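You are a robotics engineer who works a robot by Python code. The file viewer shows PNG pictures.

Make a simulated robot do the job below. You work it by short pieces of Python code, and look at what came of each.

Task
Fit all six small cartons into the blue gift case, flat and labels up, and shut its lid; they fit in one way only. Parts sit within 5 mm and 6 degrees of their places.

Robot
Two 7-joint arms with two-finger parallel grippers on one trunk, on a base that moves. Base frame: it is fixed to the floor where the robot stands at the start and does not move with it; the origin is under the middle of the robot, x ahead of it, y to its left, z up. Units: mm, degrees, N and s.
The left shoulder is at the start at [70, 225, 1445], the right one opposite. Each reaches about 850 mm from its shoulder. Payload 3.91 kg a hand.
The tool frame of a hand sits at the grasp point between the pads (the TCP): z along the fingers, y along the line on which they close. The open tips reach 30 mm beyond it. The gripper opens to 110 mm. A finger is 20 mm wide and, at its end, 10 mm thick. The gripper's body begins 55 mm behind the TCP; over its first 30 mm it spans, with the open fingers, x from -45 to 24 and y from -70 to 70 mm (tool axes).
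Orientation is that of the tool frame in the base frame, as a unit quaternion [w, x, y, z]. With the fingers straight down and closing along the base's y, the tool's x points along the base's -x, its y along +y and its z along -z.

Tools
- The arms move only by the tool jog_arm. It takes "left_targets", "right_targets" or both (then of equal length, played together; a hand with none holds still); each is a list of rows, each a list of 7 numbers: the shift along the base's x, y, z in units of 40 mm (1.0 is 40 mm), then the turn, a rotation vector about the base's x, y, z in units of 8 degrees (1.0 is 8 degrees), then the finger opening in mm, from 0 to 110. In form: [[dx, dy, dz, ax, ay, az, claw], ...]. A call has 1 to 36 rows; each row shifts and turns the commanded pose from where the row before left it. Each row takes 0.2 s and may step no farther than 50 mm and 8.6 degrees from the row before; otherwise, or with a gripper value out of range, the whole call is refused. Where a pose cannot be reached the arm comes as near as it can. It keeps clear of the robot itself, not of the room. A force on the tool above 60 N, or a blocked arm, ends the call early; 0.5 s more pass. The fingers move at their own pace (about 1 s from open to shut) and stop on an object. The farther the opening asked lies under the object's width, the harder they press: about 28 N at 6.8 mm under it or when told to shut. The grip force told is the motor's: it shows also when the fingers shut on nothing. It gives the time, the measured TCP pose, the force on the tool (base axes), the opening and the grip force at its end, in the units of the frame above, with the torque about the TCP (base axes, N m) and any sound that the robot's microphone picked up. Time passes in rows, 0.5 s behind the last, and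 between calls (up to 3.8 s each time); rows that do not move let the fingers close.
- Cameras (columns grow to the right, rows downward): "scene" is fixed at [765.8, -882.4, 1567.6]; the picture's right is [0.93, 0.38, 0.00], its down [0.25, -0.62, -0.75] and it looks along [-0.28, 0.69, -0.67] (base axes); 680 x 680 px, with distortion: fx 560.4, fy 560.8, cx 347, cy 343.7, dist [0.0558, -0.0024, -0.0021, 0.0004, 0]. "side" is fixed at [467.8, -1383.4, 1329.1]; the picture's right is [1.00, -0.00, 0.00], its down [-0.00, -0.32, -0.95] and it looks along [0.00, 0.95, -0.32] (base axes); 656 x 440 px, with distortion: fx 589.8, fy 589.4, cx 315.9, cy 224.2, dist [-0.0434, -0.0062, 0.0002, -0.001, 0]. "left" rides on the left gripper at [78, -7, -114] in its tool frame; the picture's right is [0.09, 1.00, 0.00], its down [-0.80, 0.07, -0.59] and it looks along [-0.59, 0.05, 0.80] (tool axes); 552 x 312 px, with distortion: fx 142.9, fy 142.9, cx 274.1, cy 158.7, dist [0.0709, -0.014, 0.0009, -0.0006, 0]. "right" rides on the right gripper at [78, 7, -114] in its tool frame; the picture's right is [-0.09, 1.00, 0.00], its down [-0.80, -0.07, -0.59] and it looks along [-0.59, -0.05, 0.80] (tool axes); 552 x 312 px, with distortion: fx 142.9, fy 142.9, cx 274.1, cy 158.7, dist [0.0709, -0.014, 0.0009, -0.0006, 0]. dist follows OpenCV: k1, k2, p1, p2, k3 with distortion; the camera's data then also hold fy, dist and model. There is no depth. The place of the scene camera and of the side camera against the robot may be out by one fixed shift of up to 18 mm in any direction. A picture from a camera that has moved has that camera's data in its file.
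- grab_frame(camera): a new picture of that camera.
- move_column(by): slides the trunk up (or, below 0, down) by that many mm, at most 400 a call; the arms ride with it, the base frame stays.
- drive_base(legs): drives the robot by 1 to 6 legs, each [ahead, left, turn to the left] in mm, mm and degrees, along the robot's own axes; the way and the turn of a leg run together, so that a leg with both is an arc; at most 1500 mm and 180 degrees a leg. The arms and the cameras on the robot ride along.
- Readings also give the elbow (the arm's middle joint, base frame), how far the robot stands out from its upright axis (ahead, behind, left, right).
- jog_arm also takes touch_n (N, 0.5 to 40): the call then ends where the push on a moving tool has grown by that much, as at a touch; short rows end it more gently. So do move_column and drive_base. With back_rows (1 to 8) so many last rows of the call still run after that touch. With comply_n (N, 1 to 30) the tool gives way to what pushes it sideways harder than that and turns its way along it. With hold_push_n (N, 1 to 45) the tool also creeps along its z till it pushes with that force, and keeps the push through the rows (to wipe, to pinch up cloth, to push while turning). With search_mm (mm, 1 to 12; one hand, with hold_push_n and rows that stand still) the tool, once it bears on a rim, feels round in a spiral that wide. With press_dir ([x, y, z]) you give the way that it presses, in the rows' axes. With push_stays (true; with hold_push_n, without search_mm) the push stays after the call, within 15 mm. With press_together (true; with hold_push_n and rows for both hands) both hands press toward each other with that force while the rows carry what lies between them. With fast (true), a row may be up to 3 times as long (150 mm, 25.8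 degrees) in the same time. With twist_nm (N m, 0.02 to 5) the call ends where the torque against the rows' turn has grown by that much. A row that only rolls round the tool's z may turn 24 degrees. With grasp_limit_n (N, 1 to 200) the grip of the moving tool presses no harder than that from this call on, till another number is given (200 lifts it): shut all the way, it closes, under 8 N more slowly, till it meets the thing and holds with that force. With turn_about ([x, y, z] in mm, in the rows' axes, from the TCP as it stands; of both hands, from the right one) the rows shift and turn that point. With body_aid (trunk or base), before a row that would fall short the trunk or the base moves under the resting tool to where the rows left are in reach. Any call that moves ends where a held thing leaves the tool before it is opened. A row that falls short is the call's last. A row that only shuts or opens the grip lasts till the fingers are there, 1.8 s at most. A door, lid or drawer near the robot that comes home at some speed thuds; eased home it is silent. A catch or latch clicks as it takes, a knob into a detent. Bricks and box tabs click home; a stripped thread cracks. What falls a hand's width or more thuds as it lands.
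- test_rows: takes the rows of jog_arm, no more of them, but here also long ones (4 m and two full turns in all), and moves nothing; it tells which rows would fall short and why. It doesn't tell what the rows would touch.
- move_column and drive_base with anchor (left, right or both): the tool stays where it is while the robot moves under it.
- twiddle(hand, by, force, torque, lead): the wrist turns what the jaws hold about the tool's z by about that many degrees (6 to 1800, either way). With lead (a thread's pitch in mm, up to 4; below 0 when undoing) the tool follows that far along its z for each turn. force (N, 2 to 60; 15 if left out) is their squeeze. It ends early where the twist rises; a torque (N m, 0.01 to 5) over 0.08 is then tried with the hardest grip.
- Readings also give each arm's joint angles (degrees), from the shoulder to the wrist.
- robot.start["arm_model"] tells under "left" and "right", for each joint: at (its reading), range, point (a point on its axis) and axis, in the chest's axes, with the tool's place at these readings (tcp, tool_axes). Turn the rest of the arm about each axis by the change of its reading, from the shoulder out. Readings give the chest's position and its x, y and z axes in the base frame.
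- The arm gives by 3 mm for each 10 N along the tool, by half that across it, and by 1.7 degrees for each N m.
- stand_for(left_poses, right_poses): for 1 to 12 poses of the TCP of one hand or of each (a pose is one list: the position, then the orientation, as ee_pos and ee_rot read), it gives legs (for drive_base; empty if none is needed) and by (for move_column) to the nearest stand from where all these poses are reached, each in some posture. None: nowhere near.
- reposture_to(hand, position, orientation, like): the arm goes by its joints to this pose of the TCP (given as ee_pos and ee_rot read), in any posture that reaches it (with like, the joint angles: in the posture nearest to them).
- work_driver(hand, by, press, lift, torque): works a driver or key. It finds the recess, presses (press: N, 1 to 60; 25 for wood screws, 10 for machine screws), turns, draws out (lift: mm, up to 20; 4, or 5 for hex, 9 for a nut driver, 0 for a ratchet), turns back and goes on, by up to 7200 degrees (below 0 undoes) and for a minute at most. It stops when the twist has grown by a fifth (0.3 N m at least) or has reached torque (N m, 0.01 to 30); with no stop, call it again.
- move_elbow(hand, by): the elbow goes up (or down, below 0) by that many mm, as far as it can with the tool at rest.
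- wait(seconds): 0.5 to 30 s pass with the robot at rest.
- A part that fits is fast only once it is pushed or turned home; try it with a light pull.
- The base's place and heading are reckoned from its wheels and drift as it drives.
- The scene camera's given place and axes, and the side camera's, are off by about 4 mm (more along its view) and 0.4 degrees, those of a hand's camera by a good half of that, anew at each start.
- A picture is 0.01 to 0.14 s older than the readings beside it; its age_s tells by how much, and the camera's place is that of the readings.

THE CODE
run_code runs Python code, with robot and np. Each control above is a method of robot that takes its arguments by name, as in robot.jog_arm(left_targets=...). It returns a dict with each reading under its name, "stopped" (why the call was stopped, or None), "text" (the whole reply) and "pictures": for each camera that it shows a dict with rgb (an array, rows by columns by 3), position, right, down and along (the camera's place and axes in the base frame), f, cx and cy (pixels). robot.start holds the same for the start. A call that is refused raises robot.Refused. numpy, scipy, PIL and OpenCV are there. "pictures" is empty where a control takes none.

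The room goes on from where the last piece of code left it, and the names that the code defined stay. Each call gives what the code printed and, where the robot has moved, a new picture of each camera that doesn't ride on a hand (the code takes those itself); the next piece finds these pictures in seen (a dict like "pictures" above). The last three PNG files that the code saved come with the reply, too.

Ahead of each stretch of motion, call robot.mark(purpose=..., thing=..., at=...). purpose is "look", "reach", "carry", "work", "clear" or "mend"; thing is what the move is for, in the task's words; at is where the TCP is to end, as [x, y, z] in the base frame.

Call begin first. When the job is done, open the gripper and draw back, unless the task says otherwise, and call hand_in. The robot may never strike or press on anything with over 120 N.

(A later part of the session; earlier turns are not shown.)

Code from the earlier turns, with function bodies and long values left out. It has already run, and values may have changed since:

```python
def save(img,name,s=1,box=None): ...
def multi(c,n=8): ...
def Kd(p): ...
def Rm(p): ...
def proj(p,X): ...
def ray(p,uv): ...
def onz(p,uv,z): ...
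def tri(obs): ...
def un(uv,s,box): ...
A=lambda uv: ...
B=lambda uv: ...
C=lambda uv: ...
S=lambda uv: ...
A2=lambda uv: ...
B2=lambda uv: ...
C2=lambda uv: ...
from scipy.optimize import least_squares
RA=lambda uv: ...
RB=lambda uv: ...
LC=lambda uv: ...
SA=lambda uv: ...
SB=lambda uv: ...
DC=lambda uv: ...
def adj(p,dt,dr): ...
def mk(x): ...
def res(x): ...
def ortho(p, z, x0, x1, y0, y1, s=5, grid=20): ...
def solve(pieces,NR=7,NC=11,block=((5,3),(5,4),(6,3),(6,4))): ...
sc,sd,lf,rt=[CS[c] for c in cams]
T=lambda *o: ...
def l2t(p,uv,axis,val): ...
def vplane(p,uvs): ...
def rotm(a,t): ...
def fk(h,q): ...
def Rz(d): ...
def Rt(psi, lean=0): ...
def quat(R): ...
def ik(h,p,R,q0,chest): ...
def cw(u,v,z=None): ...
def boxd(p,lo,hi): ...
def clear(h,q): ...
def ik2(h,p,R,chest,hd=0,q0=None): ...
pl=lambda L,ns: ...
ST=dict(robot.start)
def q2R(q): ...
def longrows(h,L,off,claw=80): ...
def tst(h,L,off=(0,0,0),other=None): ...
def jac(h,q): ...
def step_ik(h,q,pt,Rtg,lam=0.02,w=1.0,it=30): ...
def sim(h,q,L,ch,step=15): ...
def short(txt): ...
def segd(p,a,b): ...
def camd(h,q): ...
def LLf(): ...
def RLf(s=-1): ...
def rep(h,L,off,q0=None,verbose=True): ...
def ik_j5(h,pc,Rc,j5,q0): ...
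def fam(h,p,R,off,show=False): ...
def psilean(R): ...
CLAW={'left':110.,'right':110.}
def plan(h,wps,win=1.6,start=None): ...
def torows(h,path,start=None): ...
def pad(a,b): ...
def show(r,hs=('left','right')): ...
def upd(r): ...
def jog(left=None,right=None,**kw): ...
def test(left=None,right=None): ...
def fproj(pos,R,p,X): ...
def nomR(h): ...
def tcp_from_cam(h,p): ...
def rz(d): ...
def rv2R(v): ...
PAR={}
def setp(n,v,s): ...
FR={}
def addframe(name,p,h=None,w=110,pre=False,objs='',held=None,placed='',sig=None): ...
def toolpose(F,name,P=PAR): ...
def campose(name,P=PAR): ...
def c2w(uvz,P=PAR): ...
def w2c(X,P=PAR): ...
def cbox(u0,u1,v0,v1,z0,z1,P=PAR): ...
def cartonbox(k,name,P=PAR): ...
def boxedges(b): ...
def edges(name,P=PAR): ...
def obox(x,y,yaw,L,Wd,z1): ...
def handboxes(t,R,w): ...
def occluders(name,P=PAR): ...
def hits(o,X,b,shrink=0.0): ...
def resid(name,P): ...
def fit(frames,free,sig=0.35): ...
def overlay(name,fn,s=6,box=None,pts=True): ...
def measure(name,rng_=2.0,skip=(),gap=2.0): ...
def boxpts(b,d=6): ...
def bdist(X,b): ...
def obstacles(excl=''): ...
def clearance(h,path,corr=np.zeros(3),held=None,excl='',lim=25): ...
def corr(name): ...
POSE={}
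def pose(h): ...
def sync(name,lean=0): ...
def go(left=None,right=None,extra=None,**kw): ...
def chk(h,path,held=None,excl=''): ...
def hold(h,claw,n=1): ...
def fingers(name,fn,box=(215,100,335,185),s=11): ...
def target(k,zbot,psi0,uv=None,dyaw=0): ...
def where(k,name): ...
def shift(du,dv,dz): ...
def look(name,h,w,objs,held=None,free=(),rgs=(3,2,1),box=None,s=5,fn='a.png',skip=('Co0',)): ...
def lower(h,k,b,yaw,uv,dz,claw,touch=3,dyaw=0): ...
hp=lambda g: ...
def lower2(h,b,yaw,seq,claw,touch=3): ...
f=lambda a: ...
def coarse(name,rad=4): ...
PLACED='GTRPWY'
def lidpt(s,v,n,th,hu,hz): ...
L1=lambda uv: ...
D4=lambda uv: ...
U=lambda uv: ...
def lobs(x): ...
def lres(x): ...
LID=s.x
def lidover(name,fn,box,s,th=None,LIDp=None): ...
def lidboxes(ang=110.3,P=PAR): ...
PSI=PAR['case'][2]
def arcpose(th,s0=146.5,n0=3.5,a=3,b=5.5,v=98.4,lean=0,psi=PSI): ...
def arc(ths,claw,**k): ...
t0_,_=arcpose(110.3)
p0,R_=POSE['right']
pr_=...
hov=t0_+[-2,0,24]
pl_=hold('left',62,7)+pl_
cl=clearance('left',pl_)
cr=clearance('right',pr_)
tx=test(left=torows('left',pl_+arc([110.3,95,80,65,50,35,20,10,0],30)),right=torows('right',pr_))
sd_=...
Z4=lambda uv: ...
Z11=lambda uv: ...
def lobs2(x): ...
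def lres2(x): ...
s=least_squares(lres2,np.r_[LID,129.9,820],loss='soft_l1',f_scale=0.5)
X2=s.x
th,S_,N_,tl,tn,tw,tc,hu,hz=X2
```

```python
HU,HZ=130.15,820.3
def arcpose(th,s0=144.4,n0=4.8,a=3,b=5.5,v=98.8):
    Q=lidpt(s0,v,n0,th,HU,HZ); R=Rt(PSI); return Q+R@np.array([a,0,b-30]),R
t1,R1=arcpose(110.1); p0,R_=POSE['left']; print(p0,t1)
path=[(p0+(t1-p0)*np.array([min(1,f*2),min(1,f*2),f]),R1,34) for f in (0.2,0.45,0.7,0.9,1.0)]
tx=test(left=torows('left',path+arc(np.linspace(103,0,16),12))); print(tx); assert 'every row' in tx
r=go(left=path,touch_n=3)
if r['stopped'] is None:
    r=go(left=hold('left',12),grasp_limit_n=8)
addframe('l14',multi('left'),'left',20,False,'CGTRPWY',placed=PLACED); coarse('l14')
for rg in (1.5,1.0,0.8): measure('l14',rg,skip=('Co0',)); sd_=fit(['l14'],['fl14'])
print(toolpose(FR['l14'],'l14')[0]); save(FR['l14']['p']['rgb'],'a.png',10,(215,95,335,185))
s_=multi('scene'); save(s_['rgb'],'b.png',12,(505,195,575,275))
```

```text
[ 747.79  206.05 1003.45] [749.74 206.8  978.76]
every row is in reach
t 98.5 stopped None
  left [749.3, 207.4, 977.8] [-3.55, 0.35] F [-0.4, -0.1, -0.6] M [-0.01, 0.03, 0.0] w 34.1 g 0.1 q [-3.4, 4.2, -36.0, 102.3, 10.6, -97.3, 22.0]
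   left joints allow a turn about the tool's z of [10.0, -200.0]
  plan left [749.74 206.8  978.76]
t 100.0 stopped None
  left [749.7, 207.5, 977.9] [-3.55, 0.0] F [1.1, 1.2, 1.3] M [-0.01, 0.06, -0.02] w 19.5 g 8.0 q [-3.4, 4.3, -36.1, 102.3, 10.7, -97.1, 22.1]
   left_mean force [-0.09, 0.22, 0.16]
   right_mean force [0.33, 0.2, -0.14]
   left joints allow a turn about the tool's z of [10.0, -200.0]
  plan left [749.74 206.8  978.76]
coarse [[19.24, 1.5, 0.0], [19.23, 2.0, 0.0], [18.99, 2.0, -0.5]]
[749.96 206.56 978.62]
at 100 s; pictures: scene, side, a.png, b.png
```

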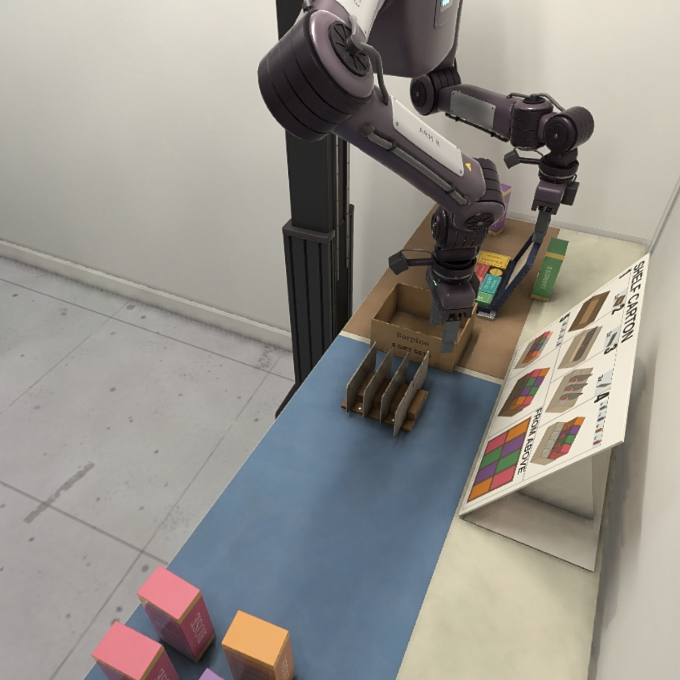

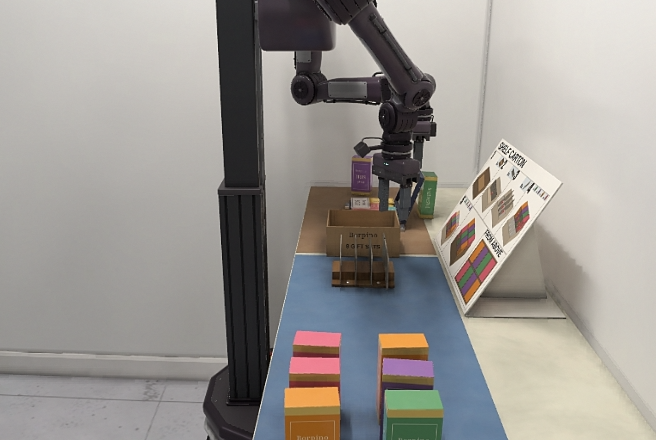

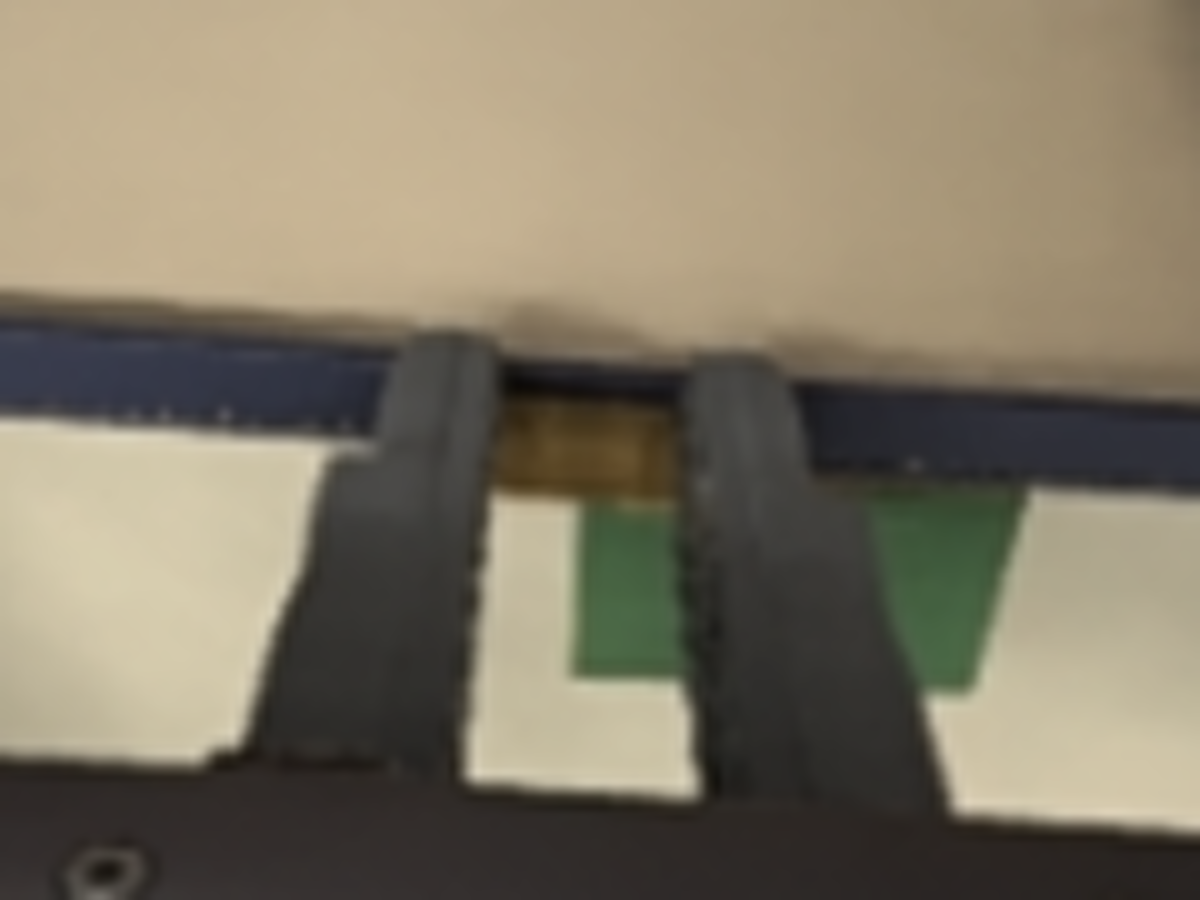

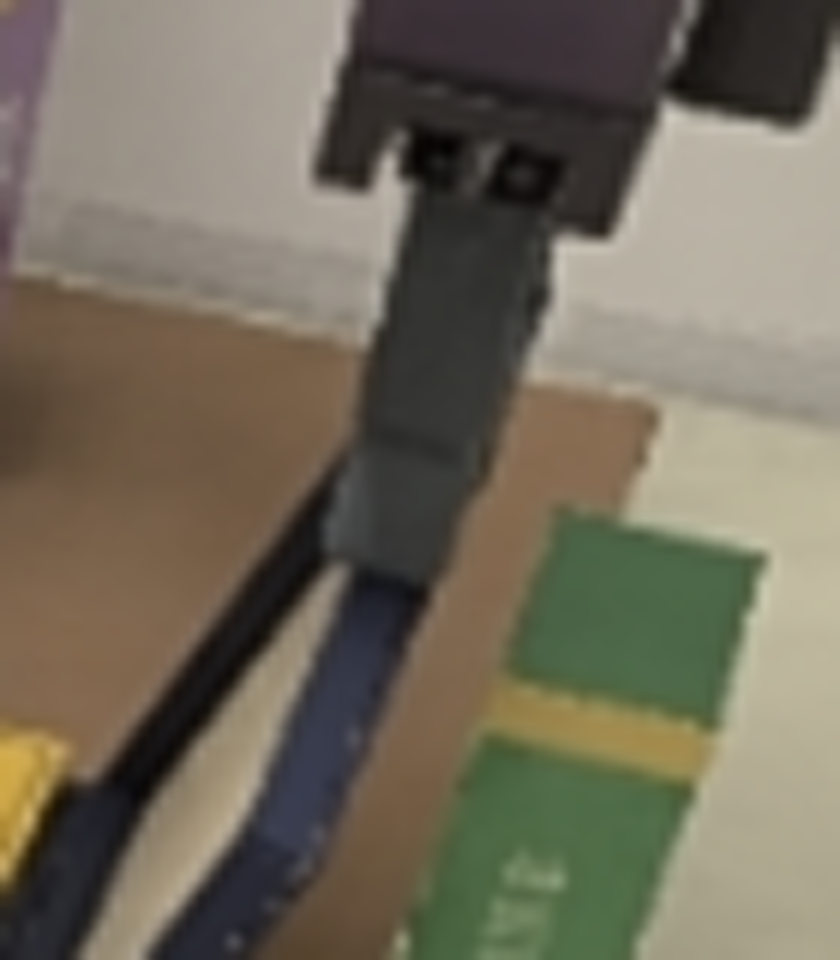

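```python
ths=[107,101,93,84,75,66,57,48,40,32,25,19,14,10.5,9]
path=arc(ths,12); tx=test(left=torows('left',path)); assert 'every row' in tx
robot.mark(purpose='work',thing='shut the lid of the gift case',at=list(map(float,arcpose(0)[0])))
r=go(left=path)
p_=multi('left'); save(p_['rgb'],'a.png',3.5,(90,0,470,200)); s_=multi('side'); save(s_['rgb'],'b.png',10,(320,150,440,235))
```

```text
t 103.4 stopped None
  left [553.9, 216.8, 871.8] [-3.44, -0.22] F [2.3, 1.1, -0.1] M [0.09, -0.09, 0.03] w 19.5 g 8.6 q [-19.5, 23.7, -56.5, 104.8, 16.2, -74.2, 40.3]
   left joints allow a turn about the tool's z of [360.0, -120.0]
  plan left [554.   216.96 872.13]
at 103 s; pictures: scene, side, a.png, b.png
```

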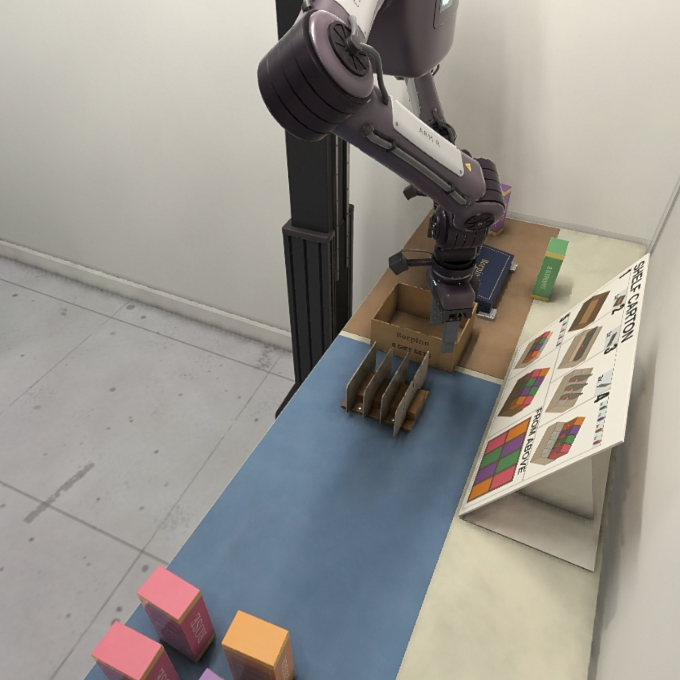

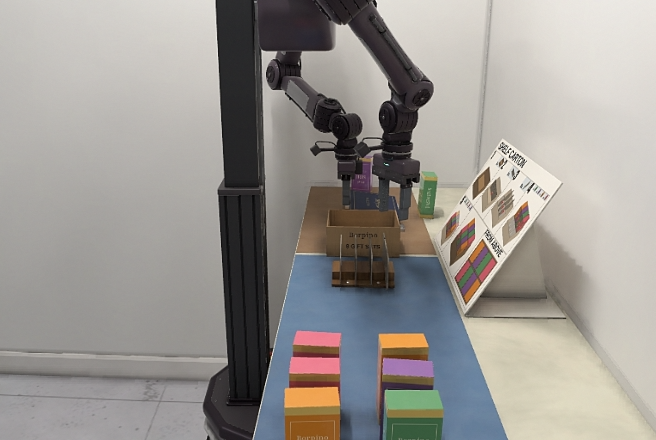

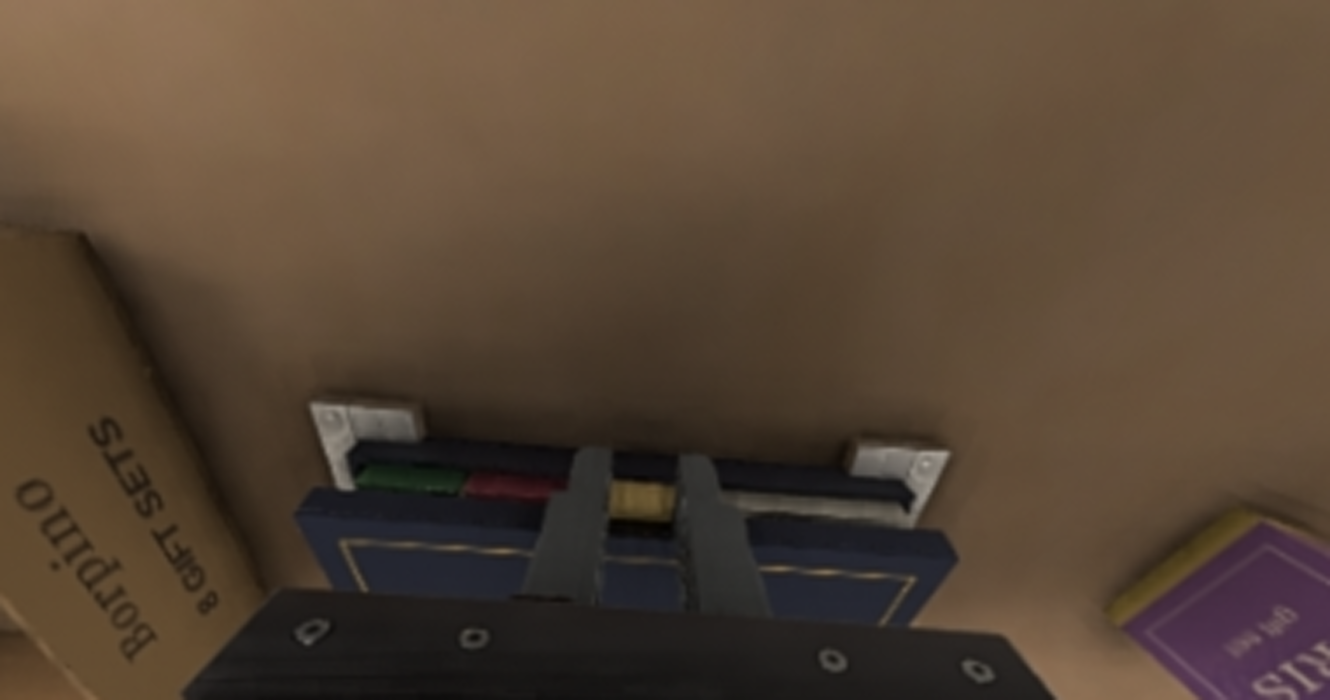

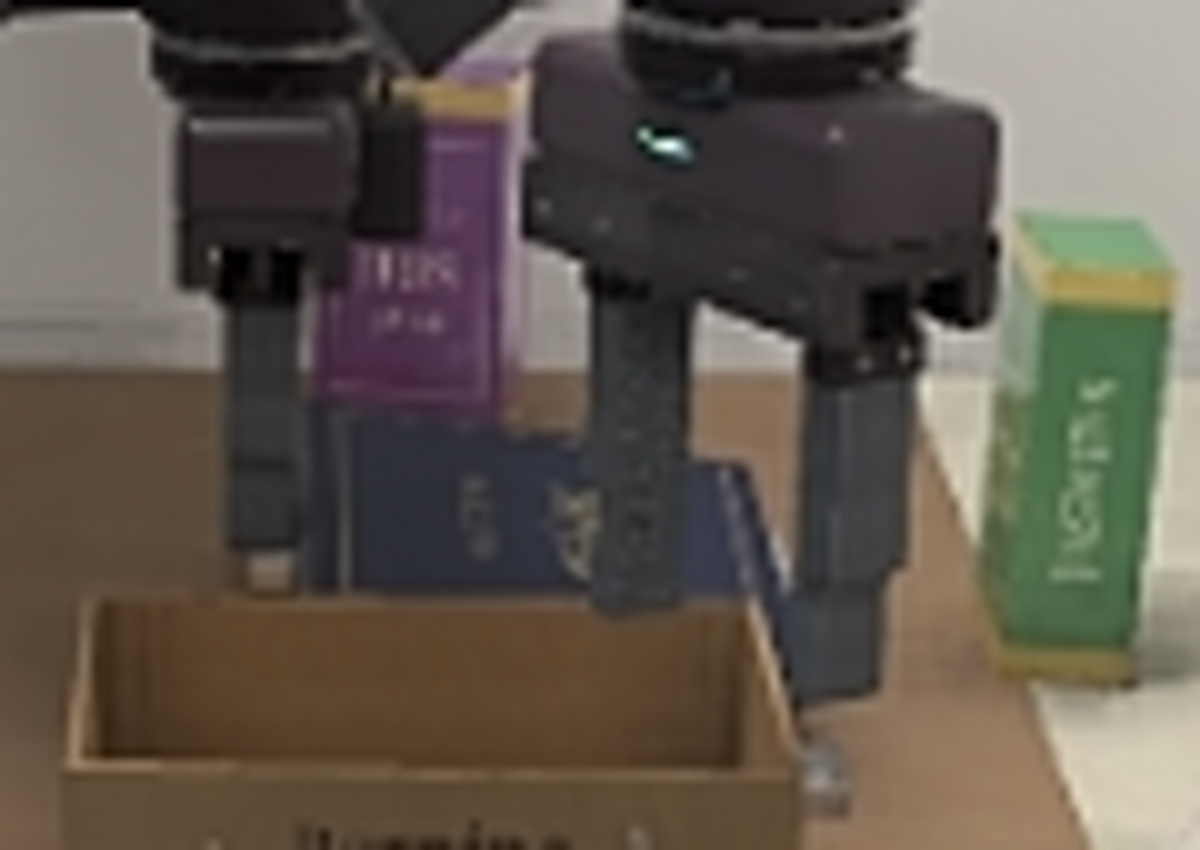

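```python
path=arc([7.3,5.5,3.8,2.4,1.2,0.3,-0.5,-1.2],12)
r=go(left=path,touch_n=6)
print([l for l in r['text'].split('\n') if 'sound' in l.lower() or 'click' in l.lower() or 'heard' in l.lower()])
addframe('l15',multi('left'),'left',20,False,'',placed=PLACED)
im=FR['l15']['p']['rgb']; save((255*(im/255.)**0.55).astype(np.uint8),'a.png',6,(150,85,400,190))
s_=multi('scene'); save(s_['rgb'],'b.png',12,(460,230,540,330))
```

```text
t 105.4 stopped stopped in row 7 (left hand): the force on the tool changed by as much as was asked; the commanded pose now lies on the row's line, as far along as the tool got
  left [552.1, 218.3, 851.1] [-3.44, -0.33] F [1.4, 1.5, 1.1] M [0.04, -0.05, -0.04] w 19.5 g 7.9 q [-19.6, 22.1, -55.9, 100.5, 15.7, -70.9, 40.2]
   left joints allow a turn about the tool's z of [360.0, -110.0]
   heard thud
   stopped in row 7 (left hand) the force on the tool changed by as much as was asked; the commanded pose now lies on the row's line, as far along as the tool got
  plan left [552.2  218.46 851.43]
['heard: thud']
at 105 s; pictures: scene, side, a.png, b.png
```

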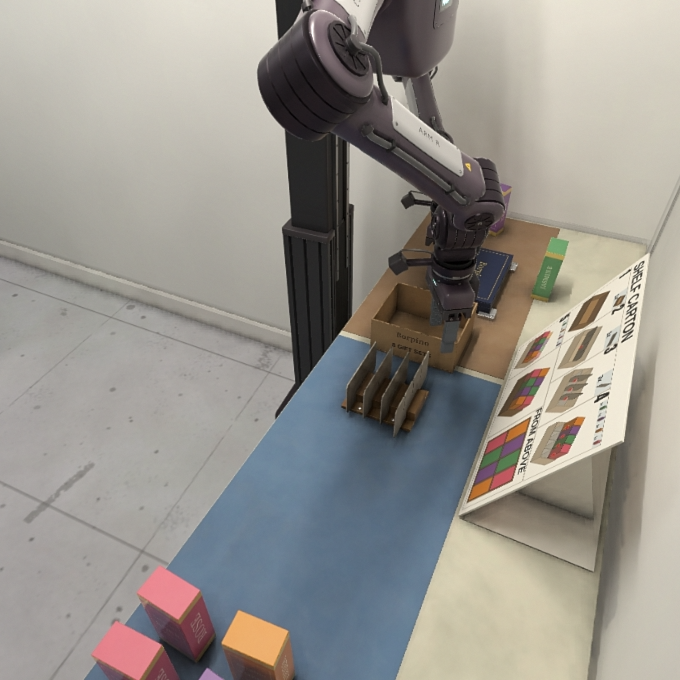

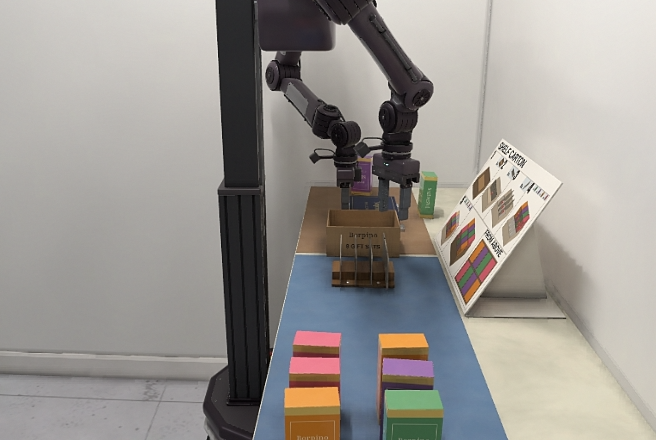

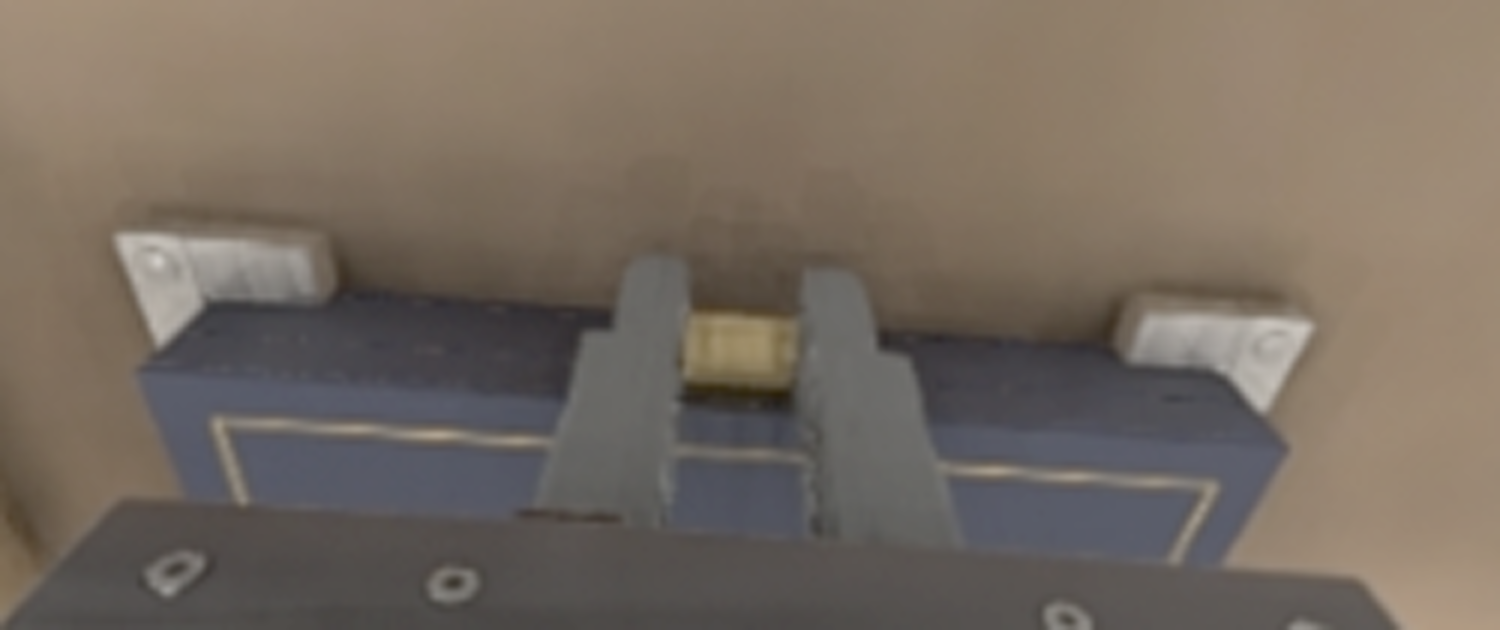

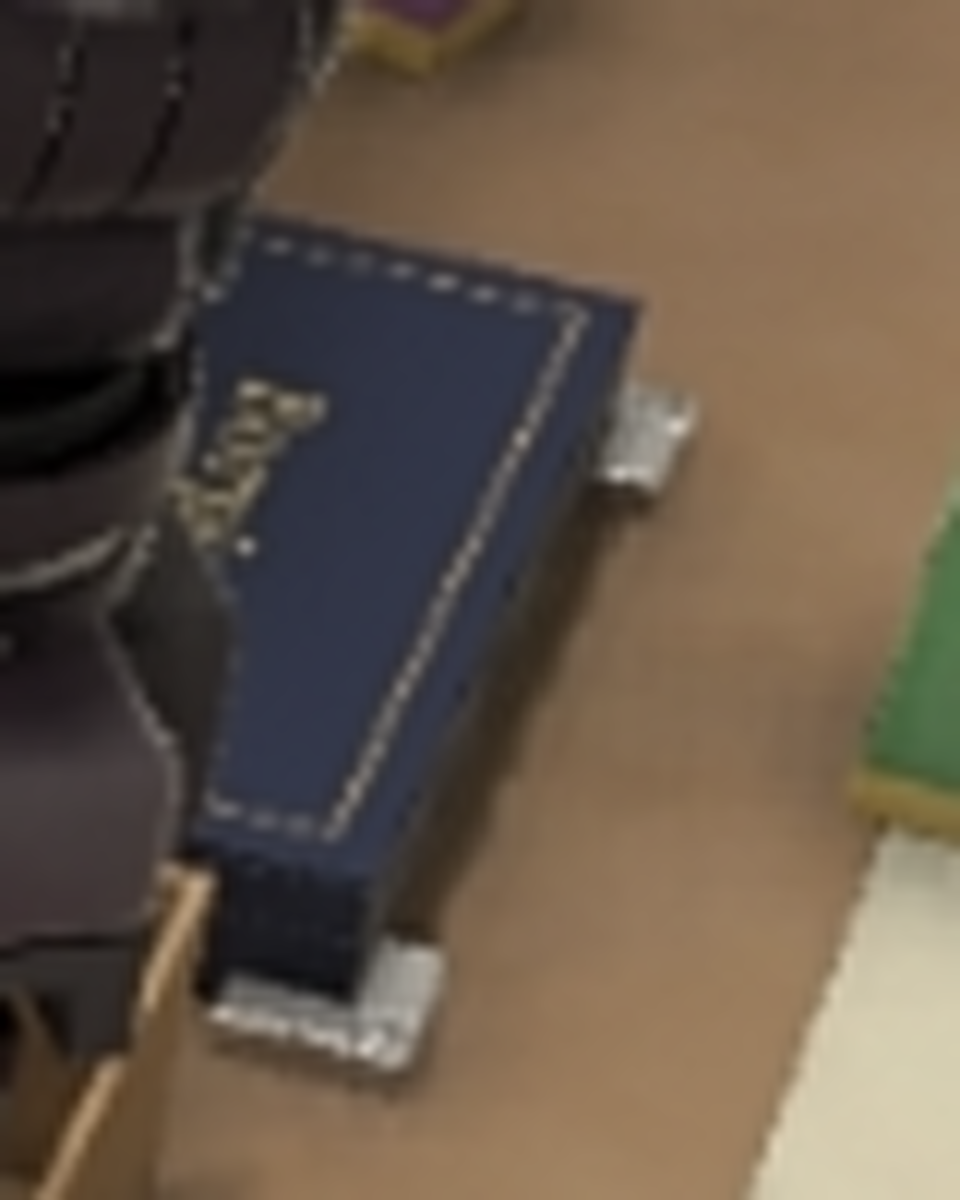

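```python
p0,R_=POSE['left']; R_=Rt(PSI); POSE['left']=(p0,R_)
robot.mark(purpose='clear',thing='lid of the gift case',at=[565,300,960])
CLAW['left']=40
pl_=plan('left',[(p0+[-3,0,24],PSI,0,46,18),(p0+[-4,20,72],PSI-5,0,64,36),([560,300,958],-15,0,80,36)])
tx=test(left=torows('left',pl_)); print(tx); assert 'every row' in tx
r=go(left=hold('left',40),grasp_limit_n=200)
addframe('l16',multi('left'),'left',40,False,'',placed=PLACED)
r=go(left=pl_)
im=FR['l16']['p']['rgb']; save((255*(im/255.)**0.55).astype(np.uint8),'a.png',6,(150,85,400,190))
addframe('l17',multi('left'),'left',80,False,'',placed=PLACED)
save((255*(FR['l17']['p']['rgb']/255.)**0.7).astype(np.uint8),'b.png',5,(110,40,390,190))
P4={c:multi(c) for c in ['scene','side']}
addframe('sc4',{**sc,'rgb':P4['scene']['rgb']},pre=True,placed=PLACED); PAR['fsc4']=PAR['fsc0'].copy()
LID=X2[:7].copy(); lidover('sc4','c.png',(440,230,540,330),11,th=0)
```

```text
every row is in reach
t 106.3 stopped None
  left [550.4, 216.0, 850.2] [-3.32, 0.12] F [-0.3, 0.8, -0.3] M [-0.02, 0.02, -0.01] w 39.7 g 0.2 q [-20.2, 21.7, -55.0, 100.5, 14.9, -71.2, 40.0]
   left_mean force [1.2, 0.57, 0.55]
   right_mean force [-0.11, 0.14, 0.03]
   left joints allow a turn about the tool's z of [360.0, -110.0]
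  plan left [552.2  218.46 851.43]
t 107.8 stopped stopped in row 6 (left hand): the arm was blocked; the commanded pose is now the measured one
  left [550.0, 243.4, 924.9] [-8.72, 0.21] F [-1.0, -0.4, 0.1] M [0.03, -0.02, -0.03] w 77.8 g 0.0 q [-24.3, 30.1, -52.4, 118.0, 13.8, -79.5, 35.7]
   left joints allow a turn about the tool's z of [360.0, -180.0]
   the left forearm leant on something, up to 30 N 
   stops so far 1
   stopped in row 6 (left hand) the arm was blocked; the commanded pose is now the measured one
  plan left [551.8  245.86 926.13]
at 108 s; pictures: scene, side, a.png, b.png, c.png
```

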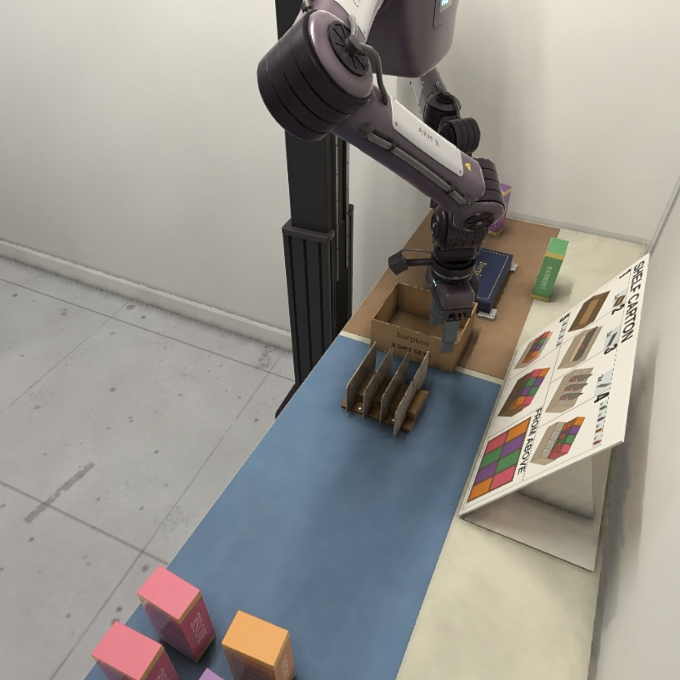

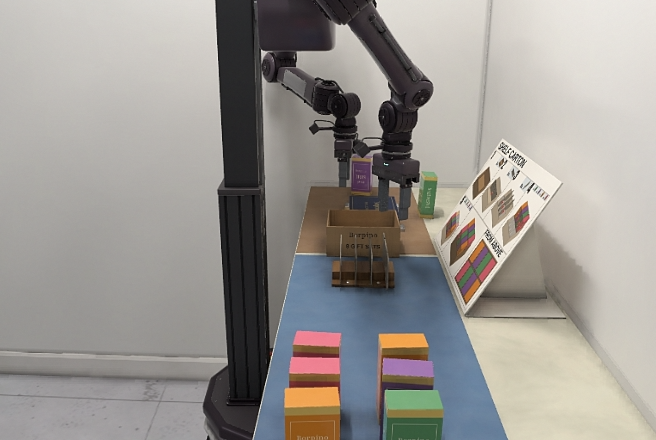

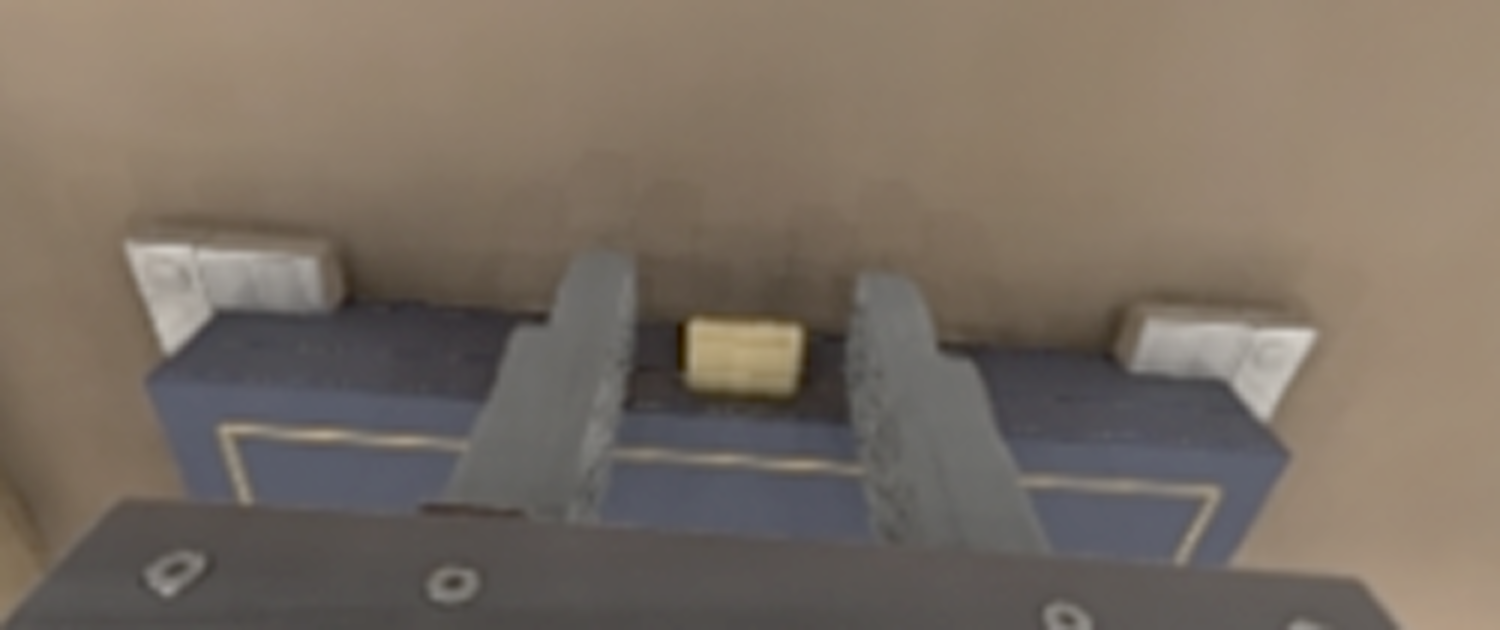

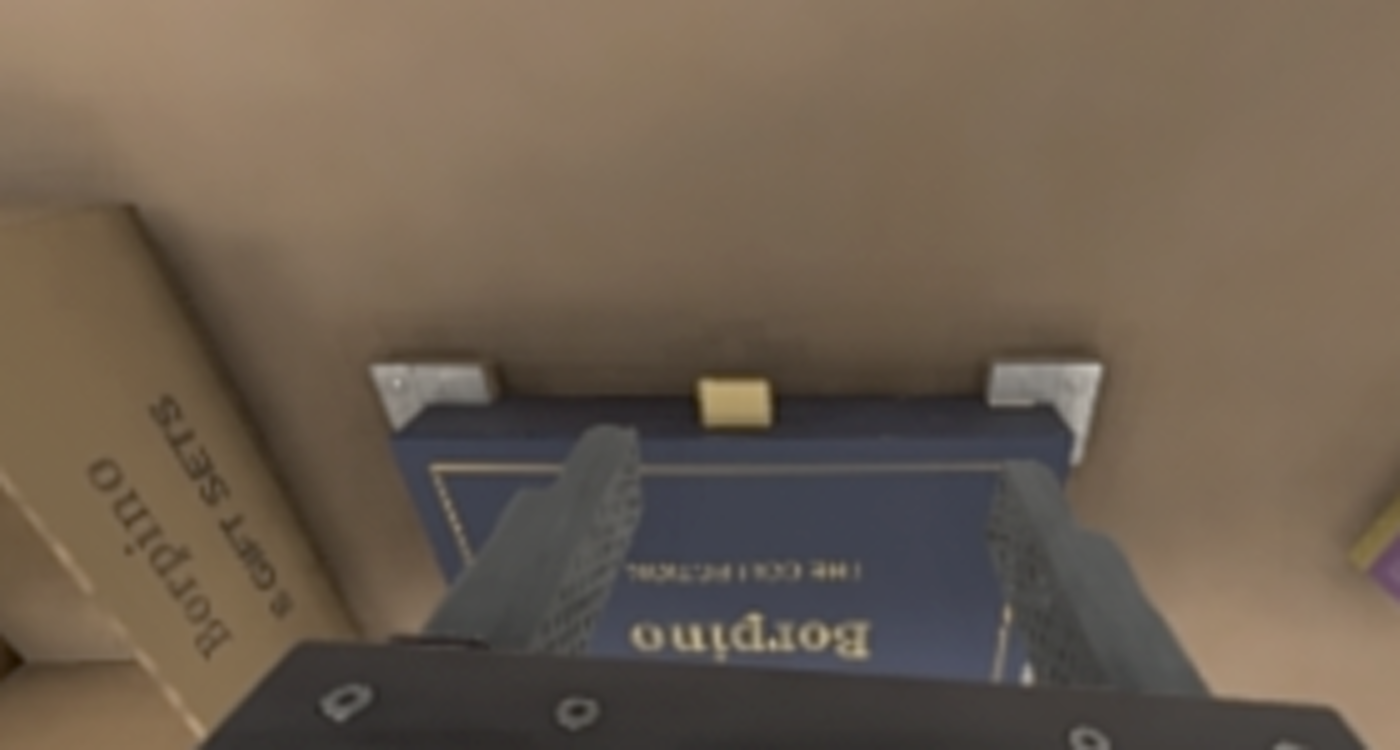

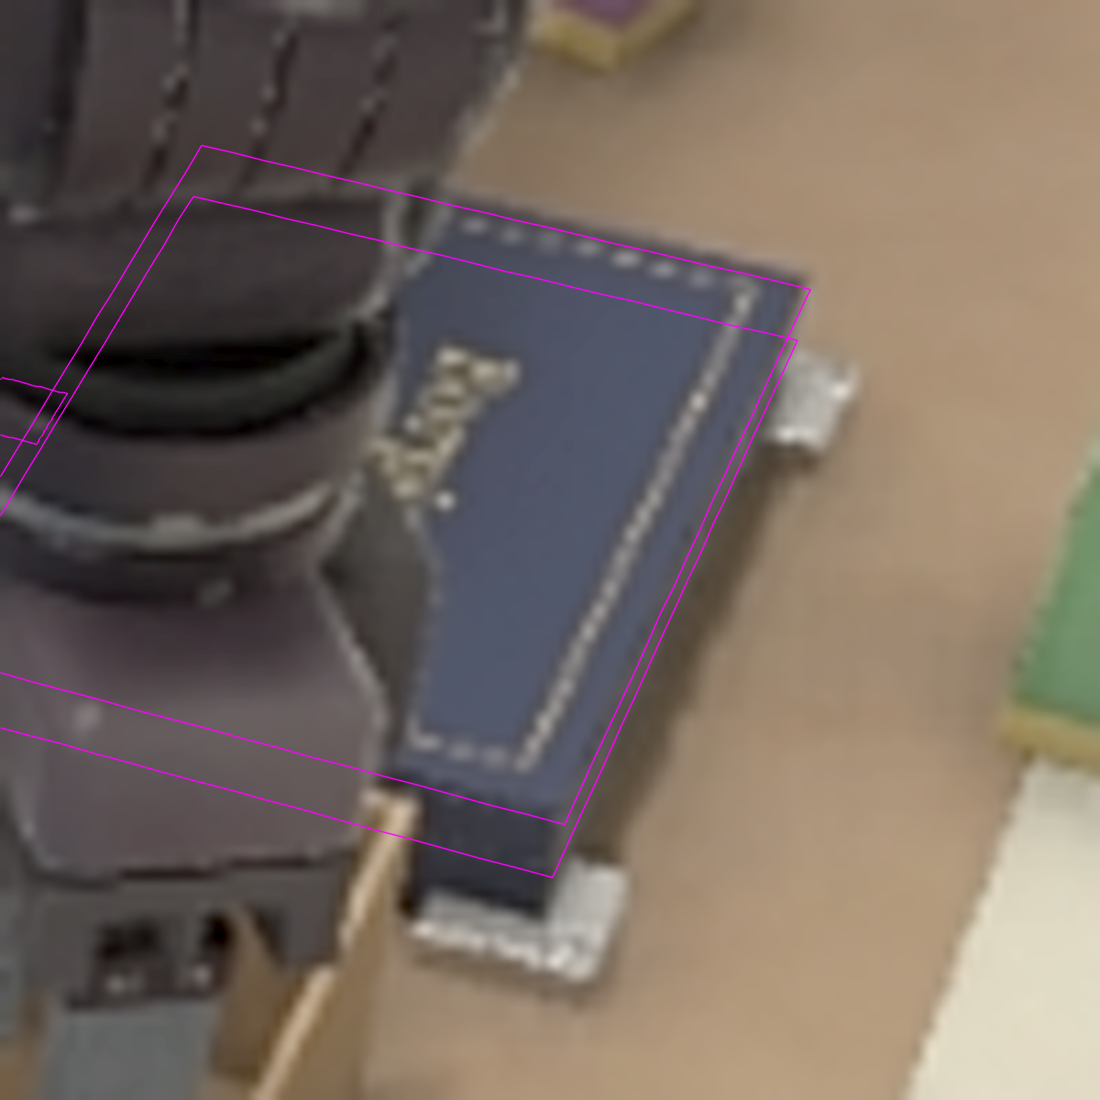

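```python
print(r['text'])
el=np.array(r['left_elbow']); print('wall y at elbow',543+(1014-el[0])*np.tan(np.radians(3)))
save(P4['side']['rgb'],'a.png',6,(220,20,440,230)); save(P4['scene']['rgb'],'b.png',6,(380,30,560,240))
```

```text
time: 107.8
left_ee_pos: [550.0, 243.4, 924.9]
left_ee_rot: [-0.002, 0.076, 0.997, -0.002]
left_ft_force: [-1.0, -0.4, 0.1]
left_moment: [0.03, -0.02, -0.03]
left_gripper_width: 77.8
left_grasp_force: 0.0
left_joint angles: [-24.3, 30.1, -52.4, 118.0, 13.8, -79.5, 35.7]
left_elbow: [350.7, 537.2, 1195.4]
right_ee_pos: [640.7, -139.9, 951.1]
right_ee_rot: [-0.004, -0.26, 0.966, 0.002]
right_ft_force: [-0.2, 0.9, -0.4]
right_moment: [0.03, 0.03, 0.01]
right_gripper_width: 61.1
right_grasp_force: 0.0
right_joint angles: [41.9, 77.5, -91.3, 118.0, -48.8, -29.1, 89.5]
right_elbow: [509.5, -341.8, 1380.7]
left joints allow a turn about the tool's z of: [360.0, -180.0]
the left forearm leant on something, up to 30 N
trunk travel left (down, up): [-940.0, 0.0]
robot x, y, heading: [380.3, 173.0, 0.3]
stands out: [334.0, 265.0, 436.0, 583.0]
chest position: [382.9, 170.0, 1445.5]
chest axes: [[1.0, 0.0027, -0.0014], [-0.0027, 1.0, 0.0014], [0.0014, -0.0014, 1.0]]
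stops so far: 1
stopped in row 6 (left hand): the arm was blocked; the commanded pose is now the measured one
wall y at elbow 577.7620799984412
at 108 s; pictures: a.png, b.png
```

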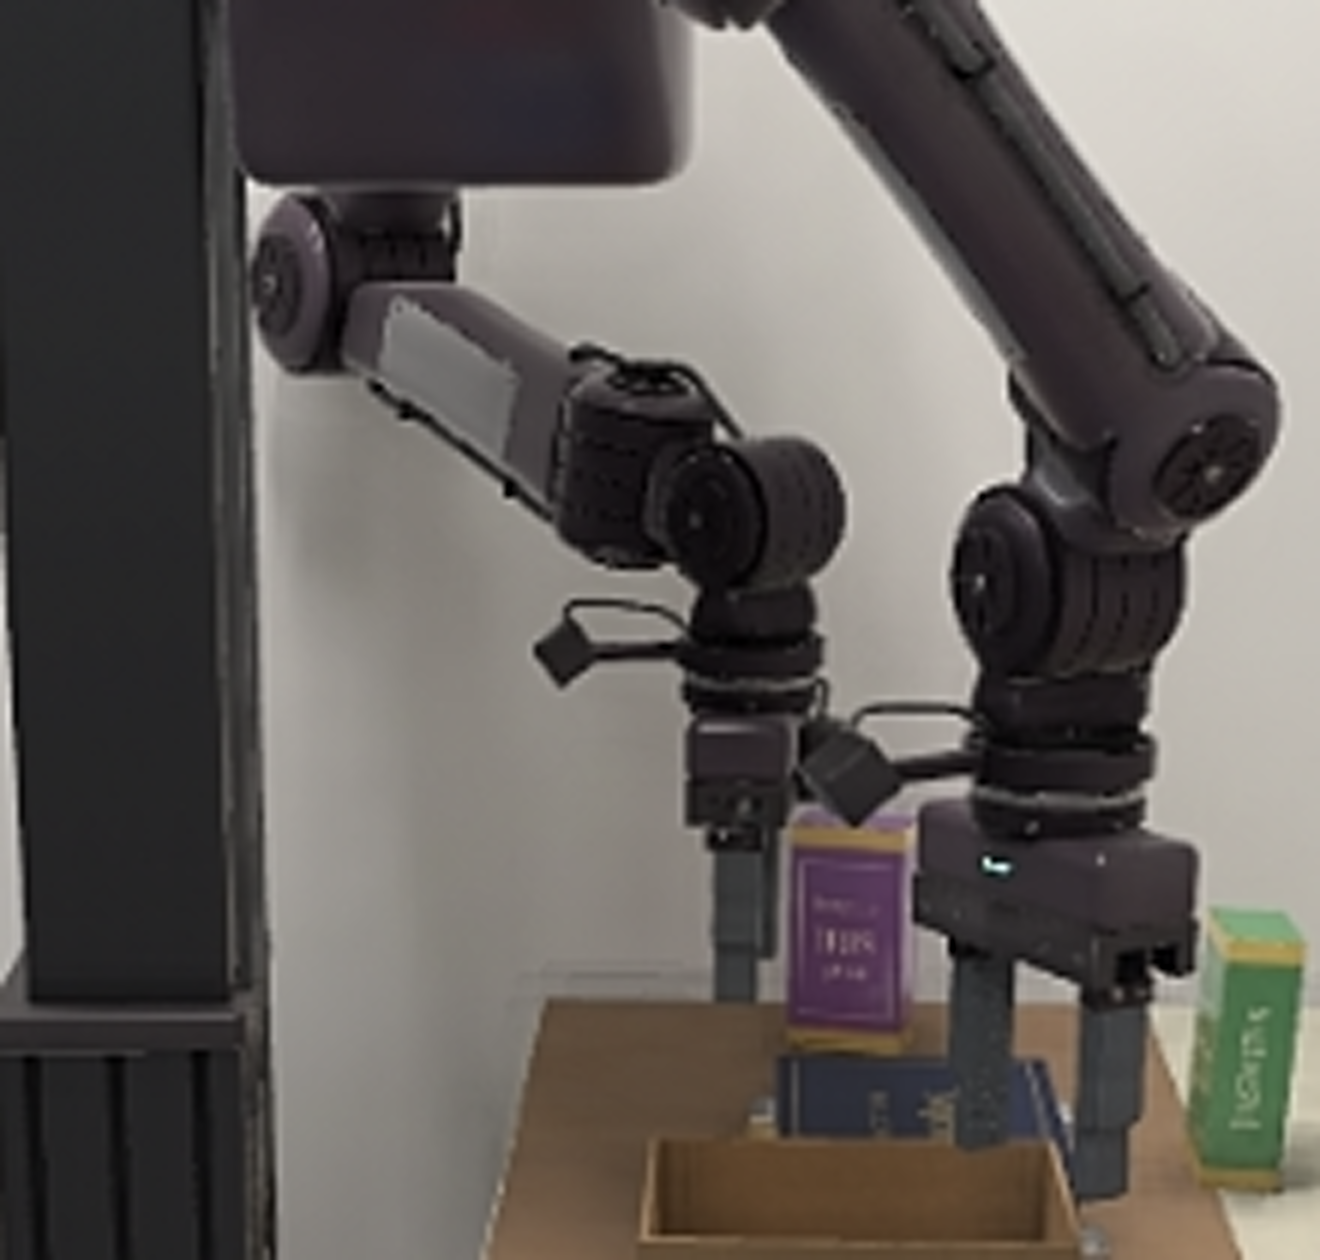

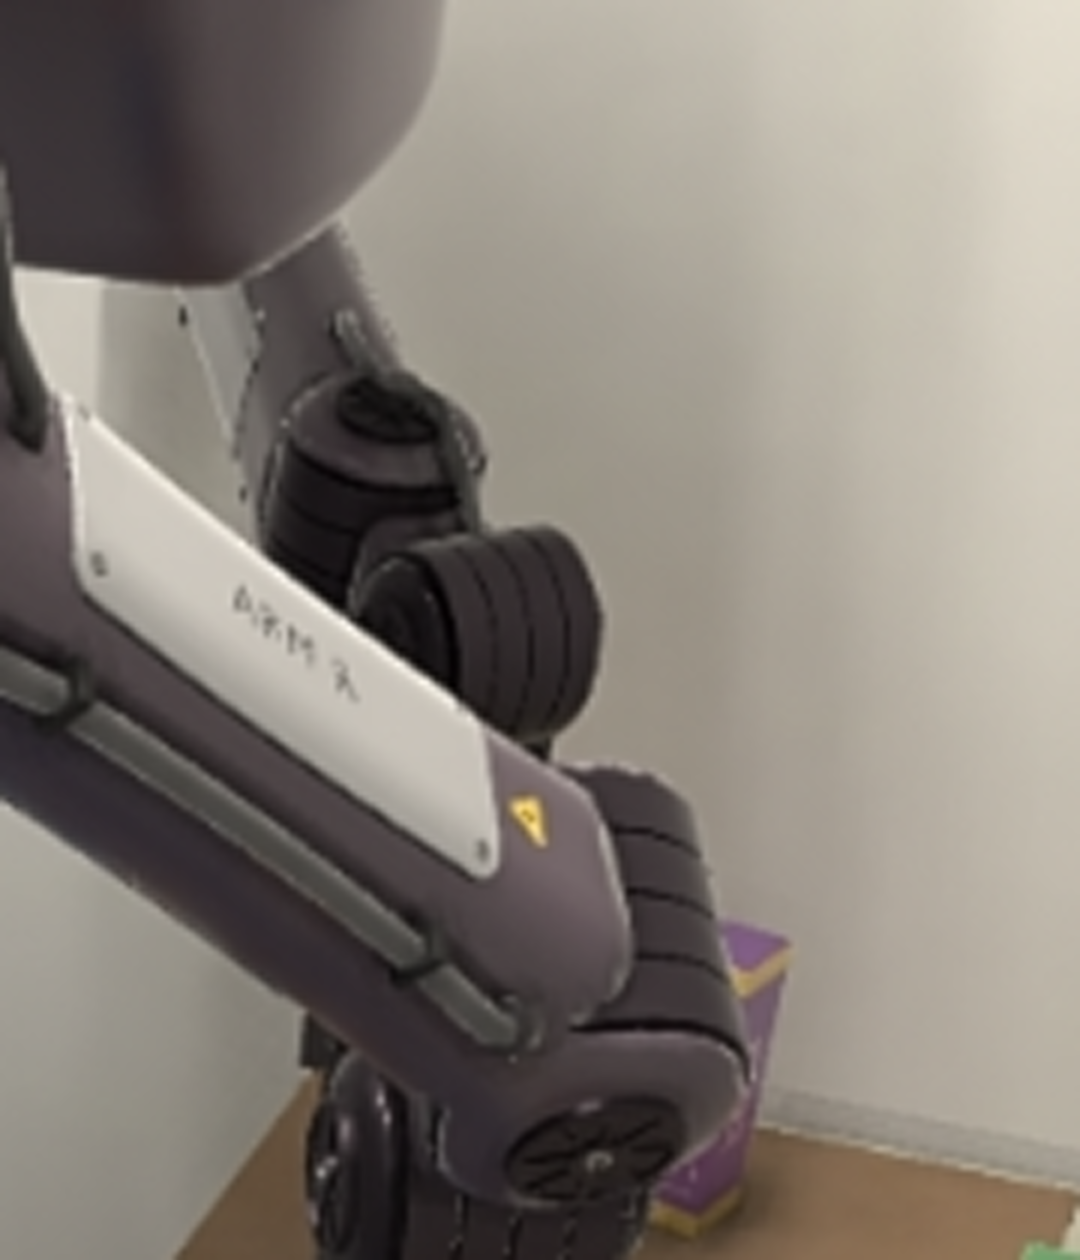

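```python
robot.mark(purpose='mend',thing='left elbow away from the side wall',at=[550,243,925])
r=upd(robot.move_elbow(hand='left',by=-25)); show(r,['left']); print(r['left_elbow'],r['stands out'])
```

```text
t 109.0 stopped None
  left [549.6, 241.9, 923.8] [-8.72, 0.09] F [-0.1, 1.1, -0.6] M [0.05, -0.02, 0.02] w 77.8 g 0.1 q [-26.7, 22.2, -55.1, 115.3, 51.2, -77.4, -2.0]
   stops so far 1
[334.3, 495.4, 1188.8] [334.0, 265.0, 394.0, 583.0]
at 109 s; pictures: scene, side
```

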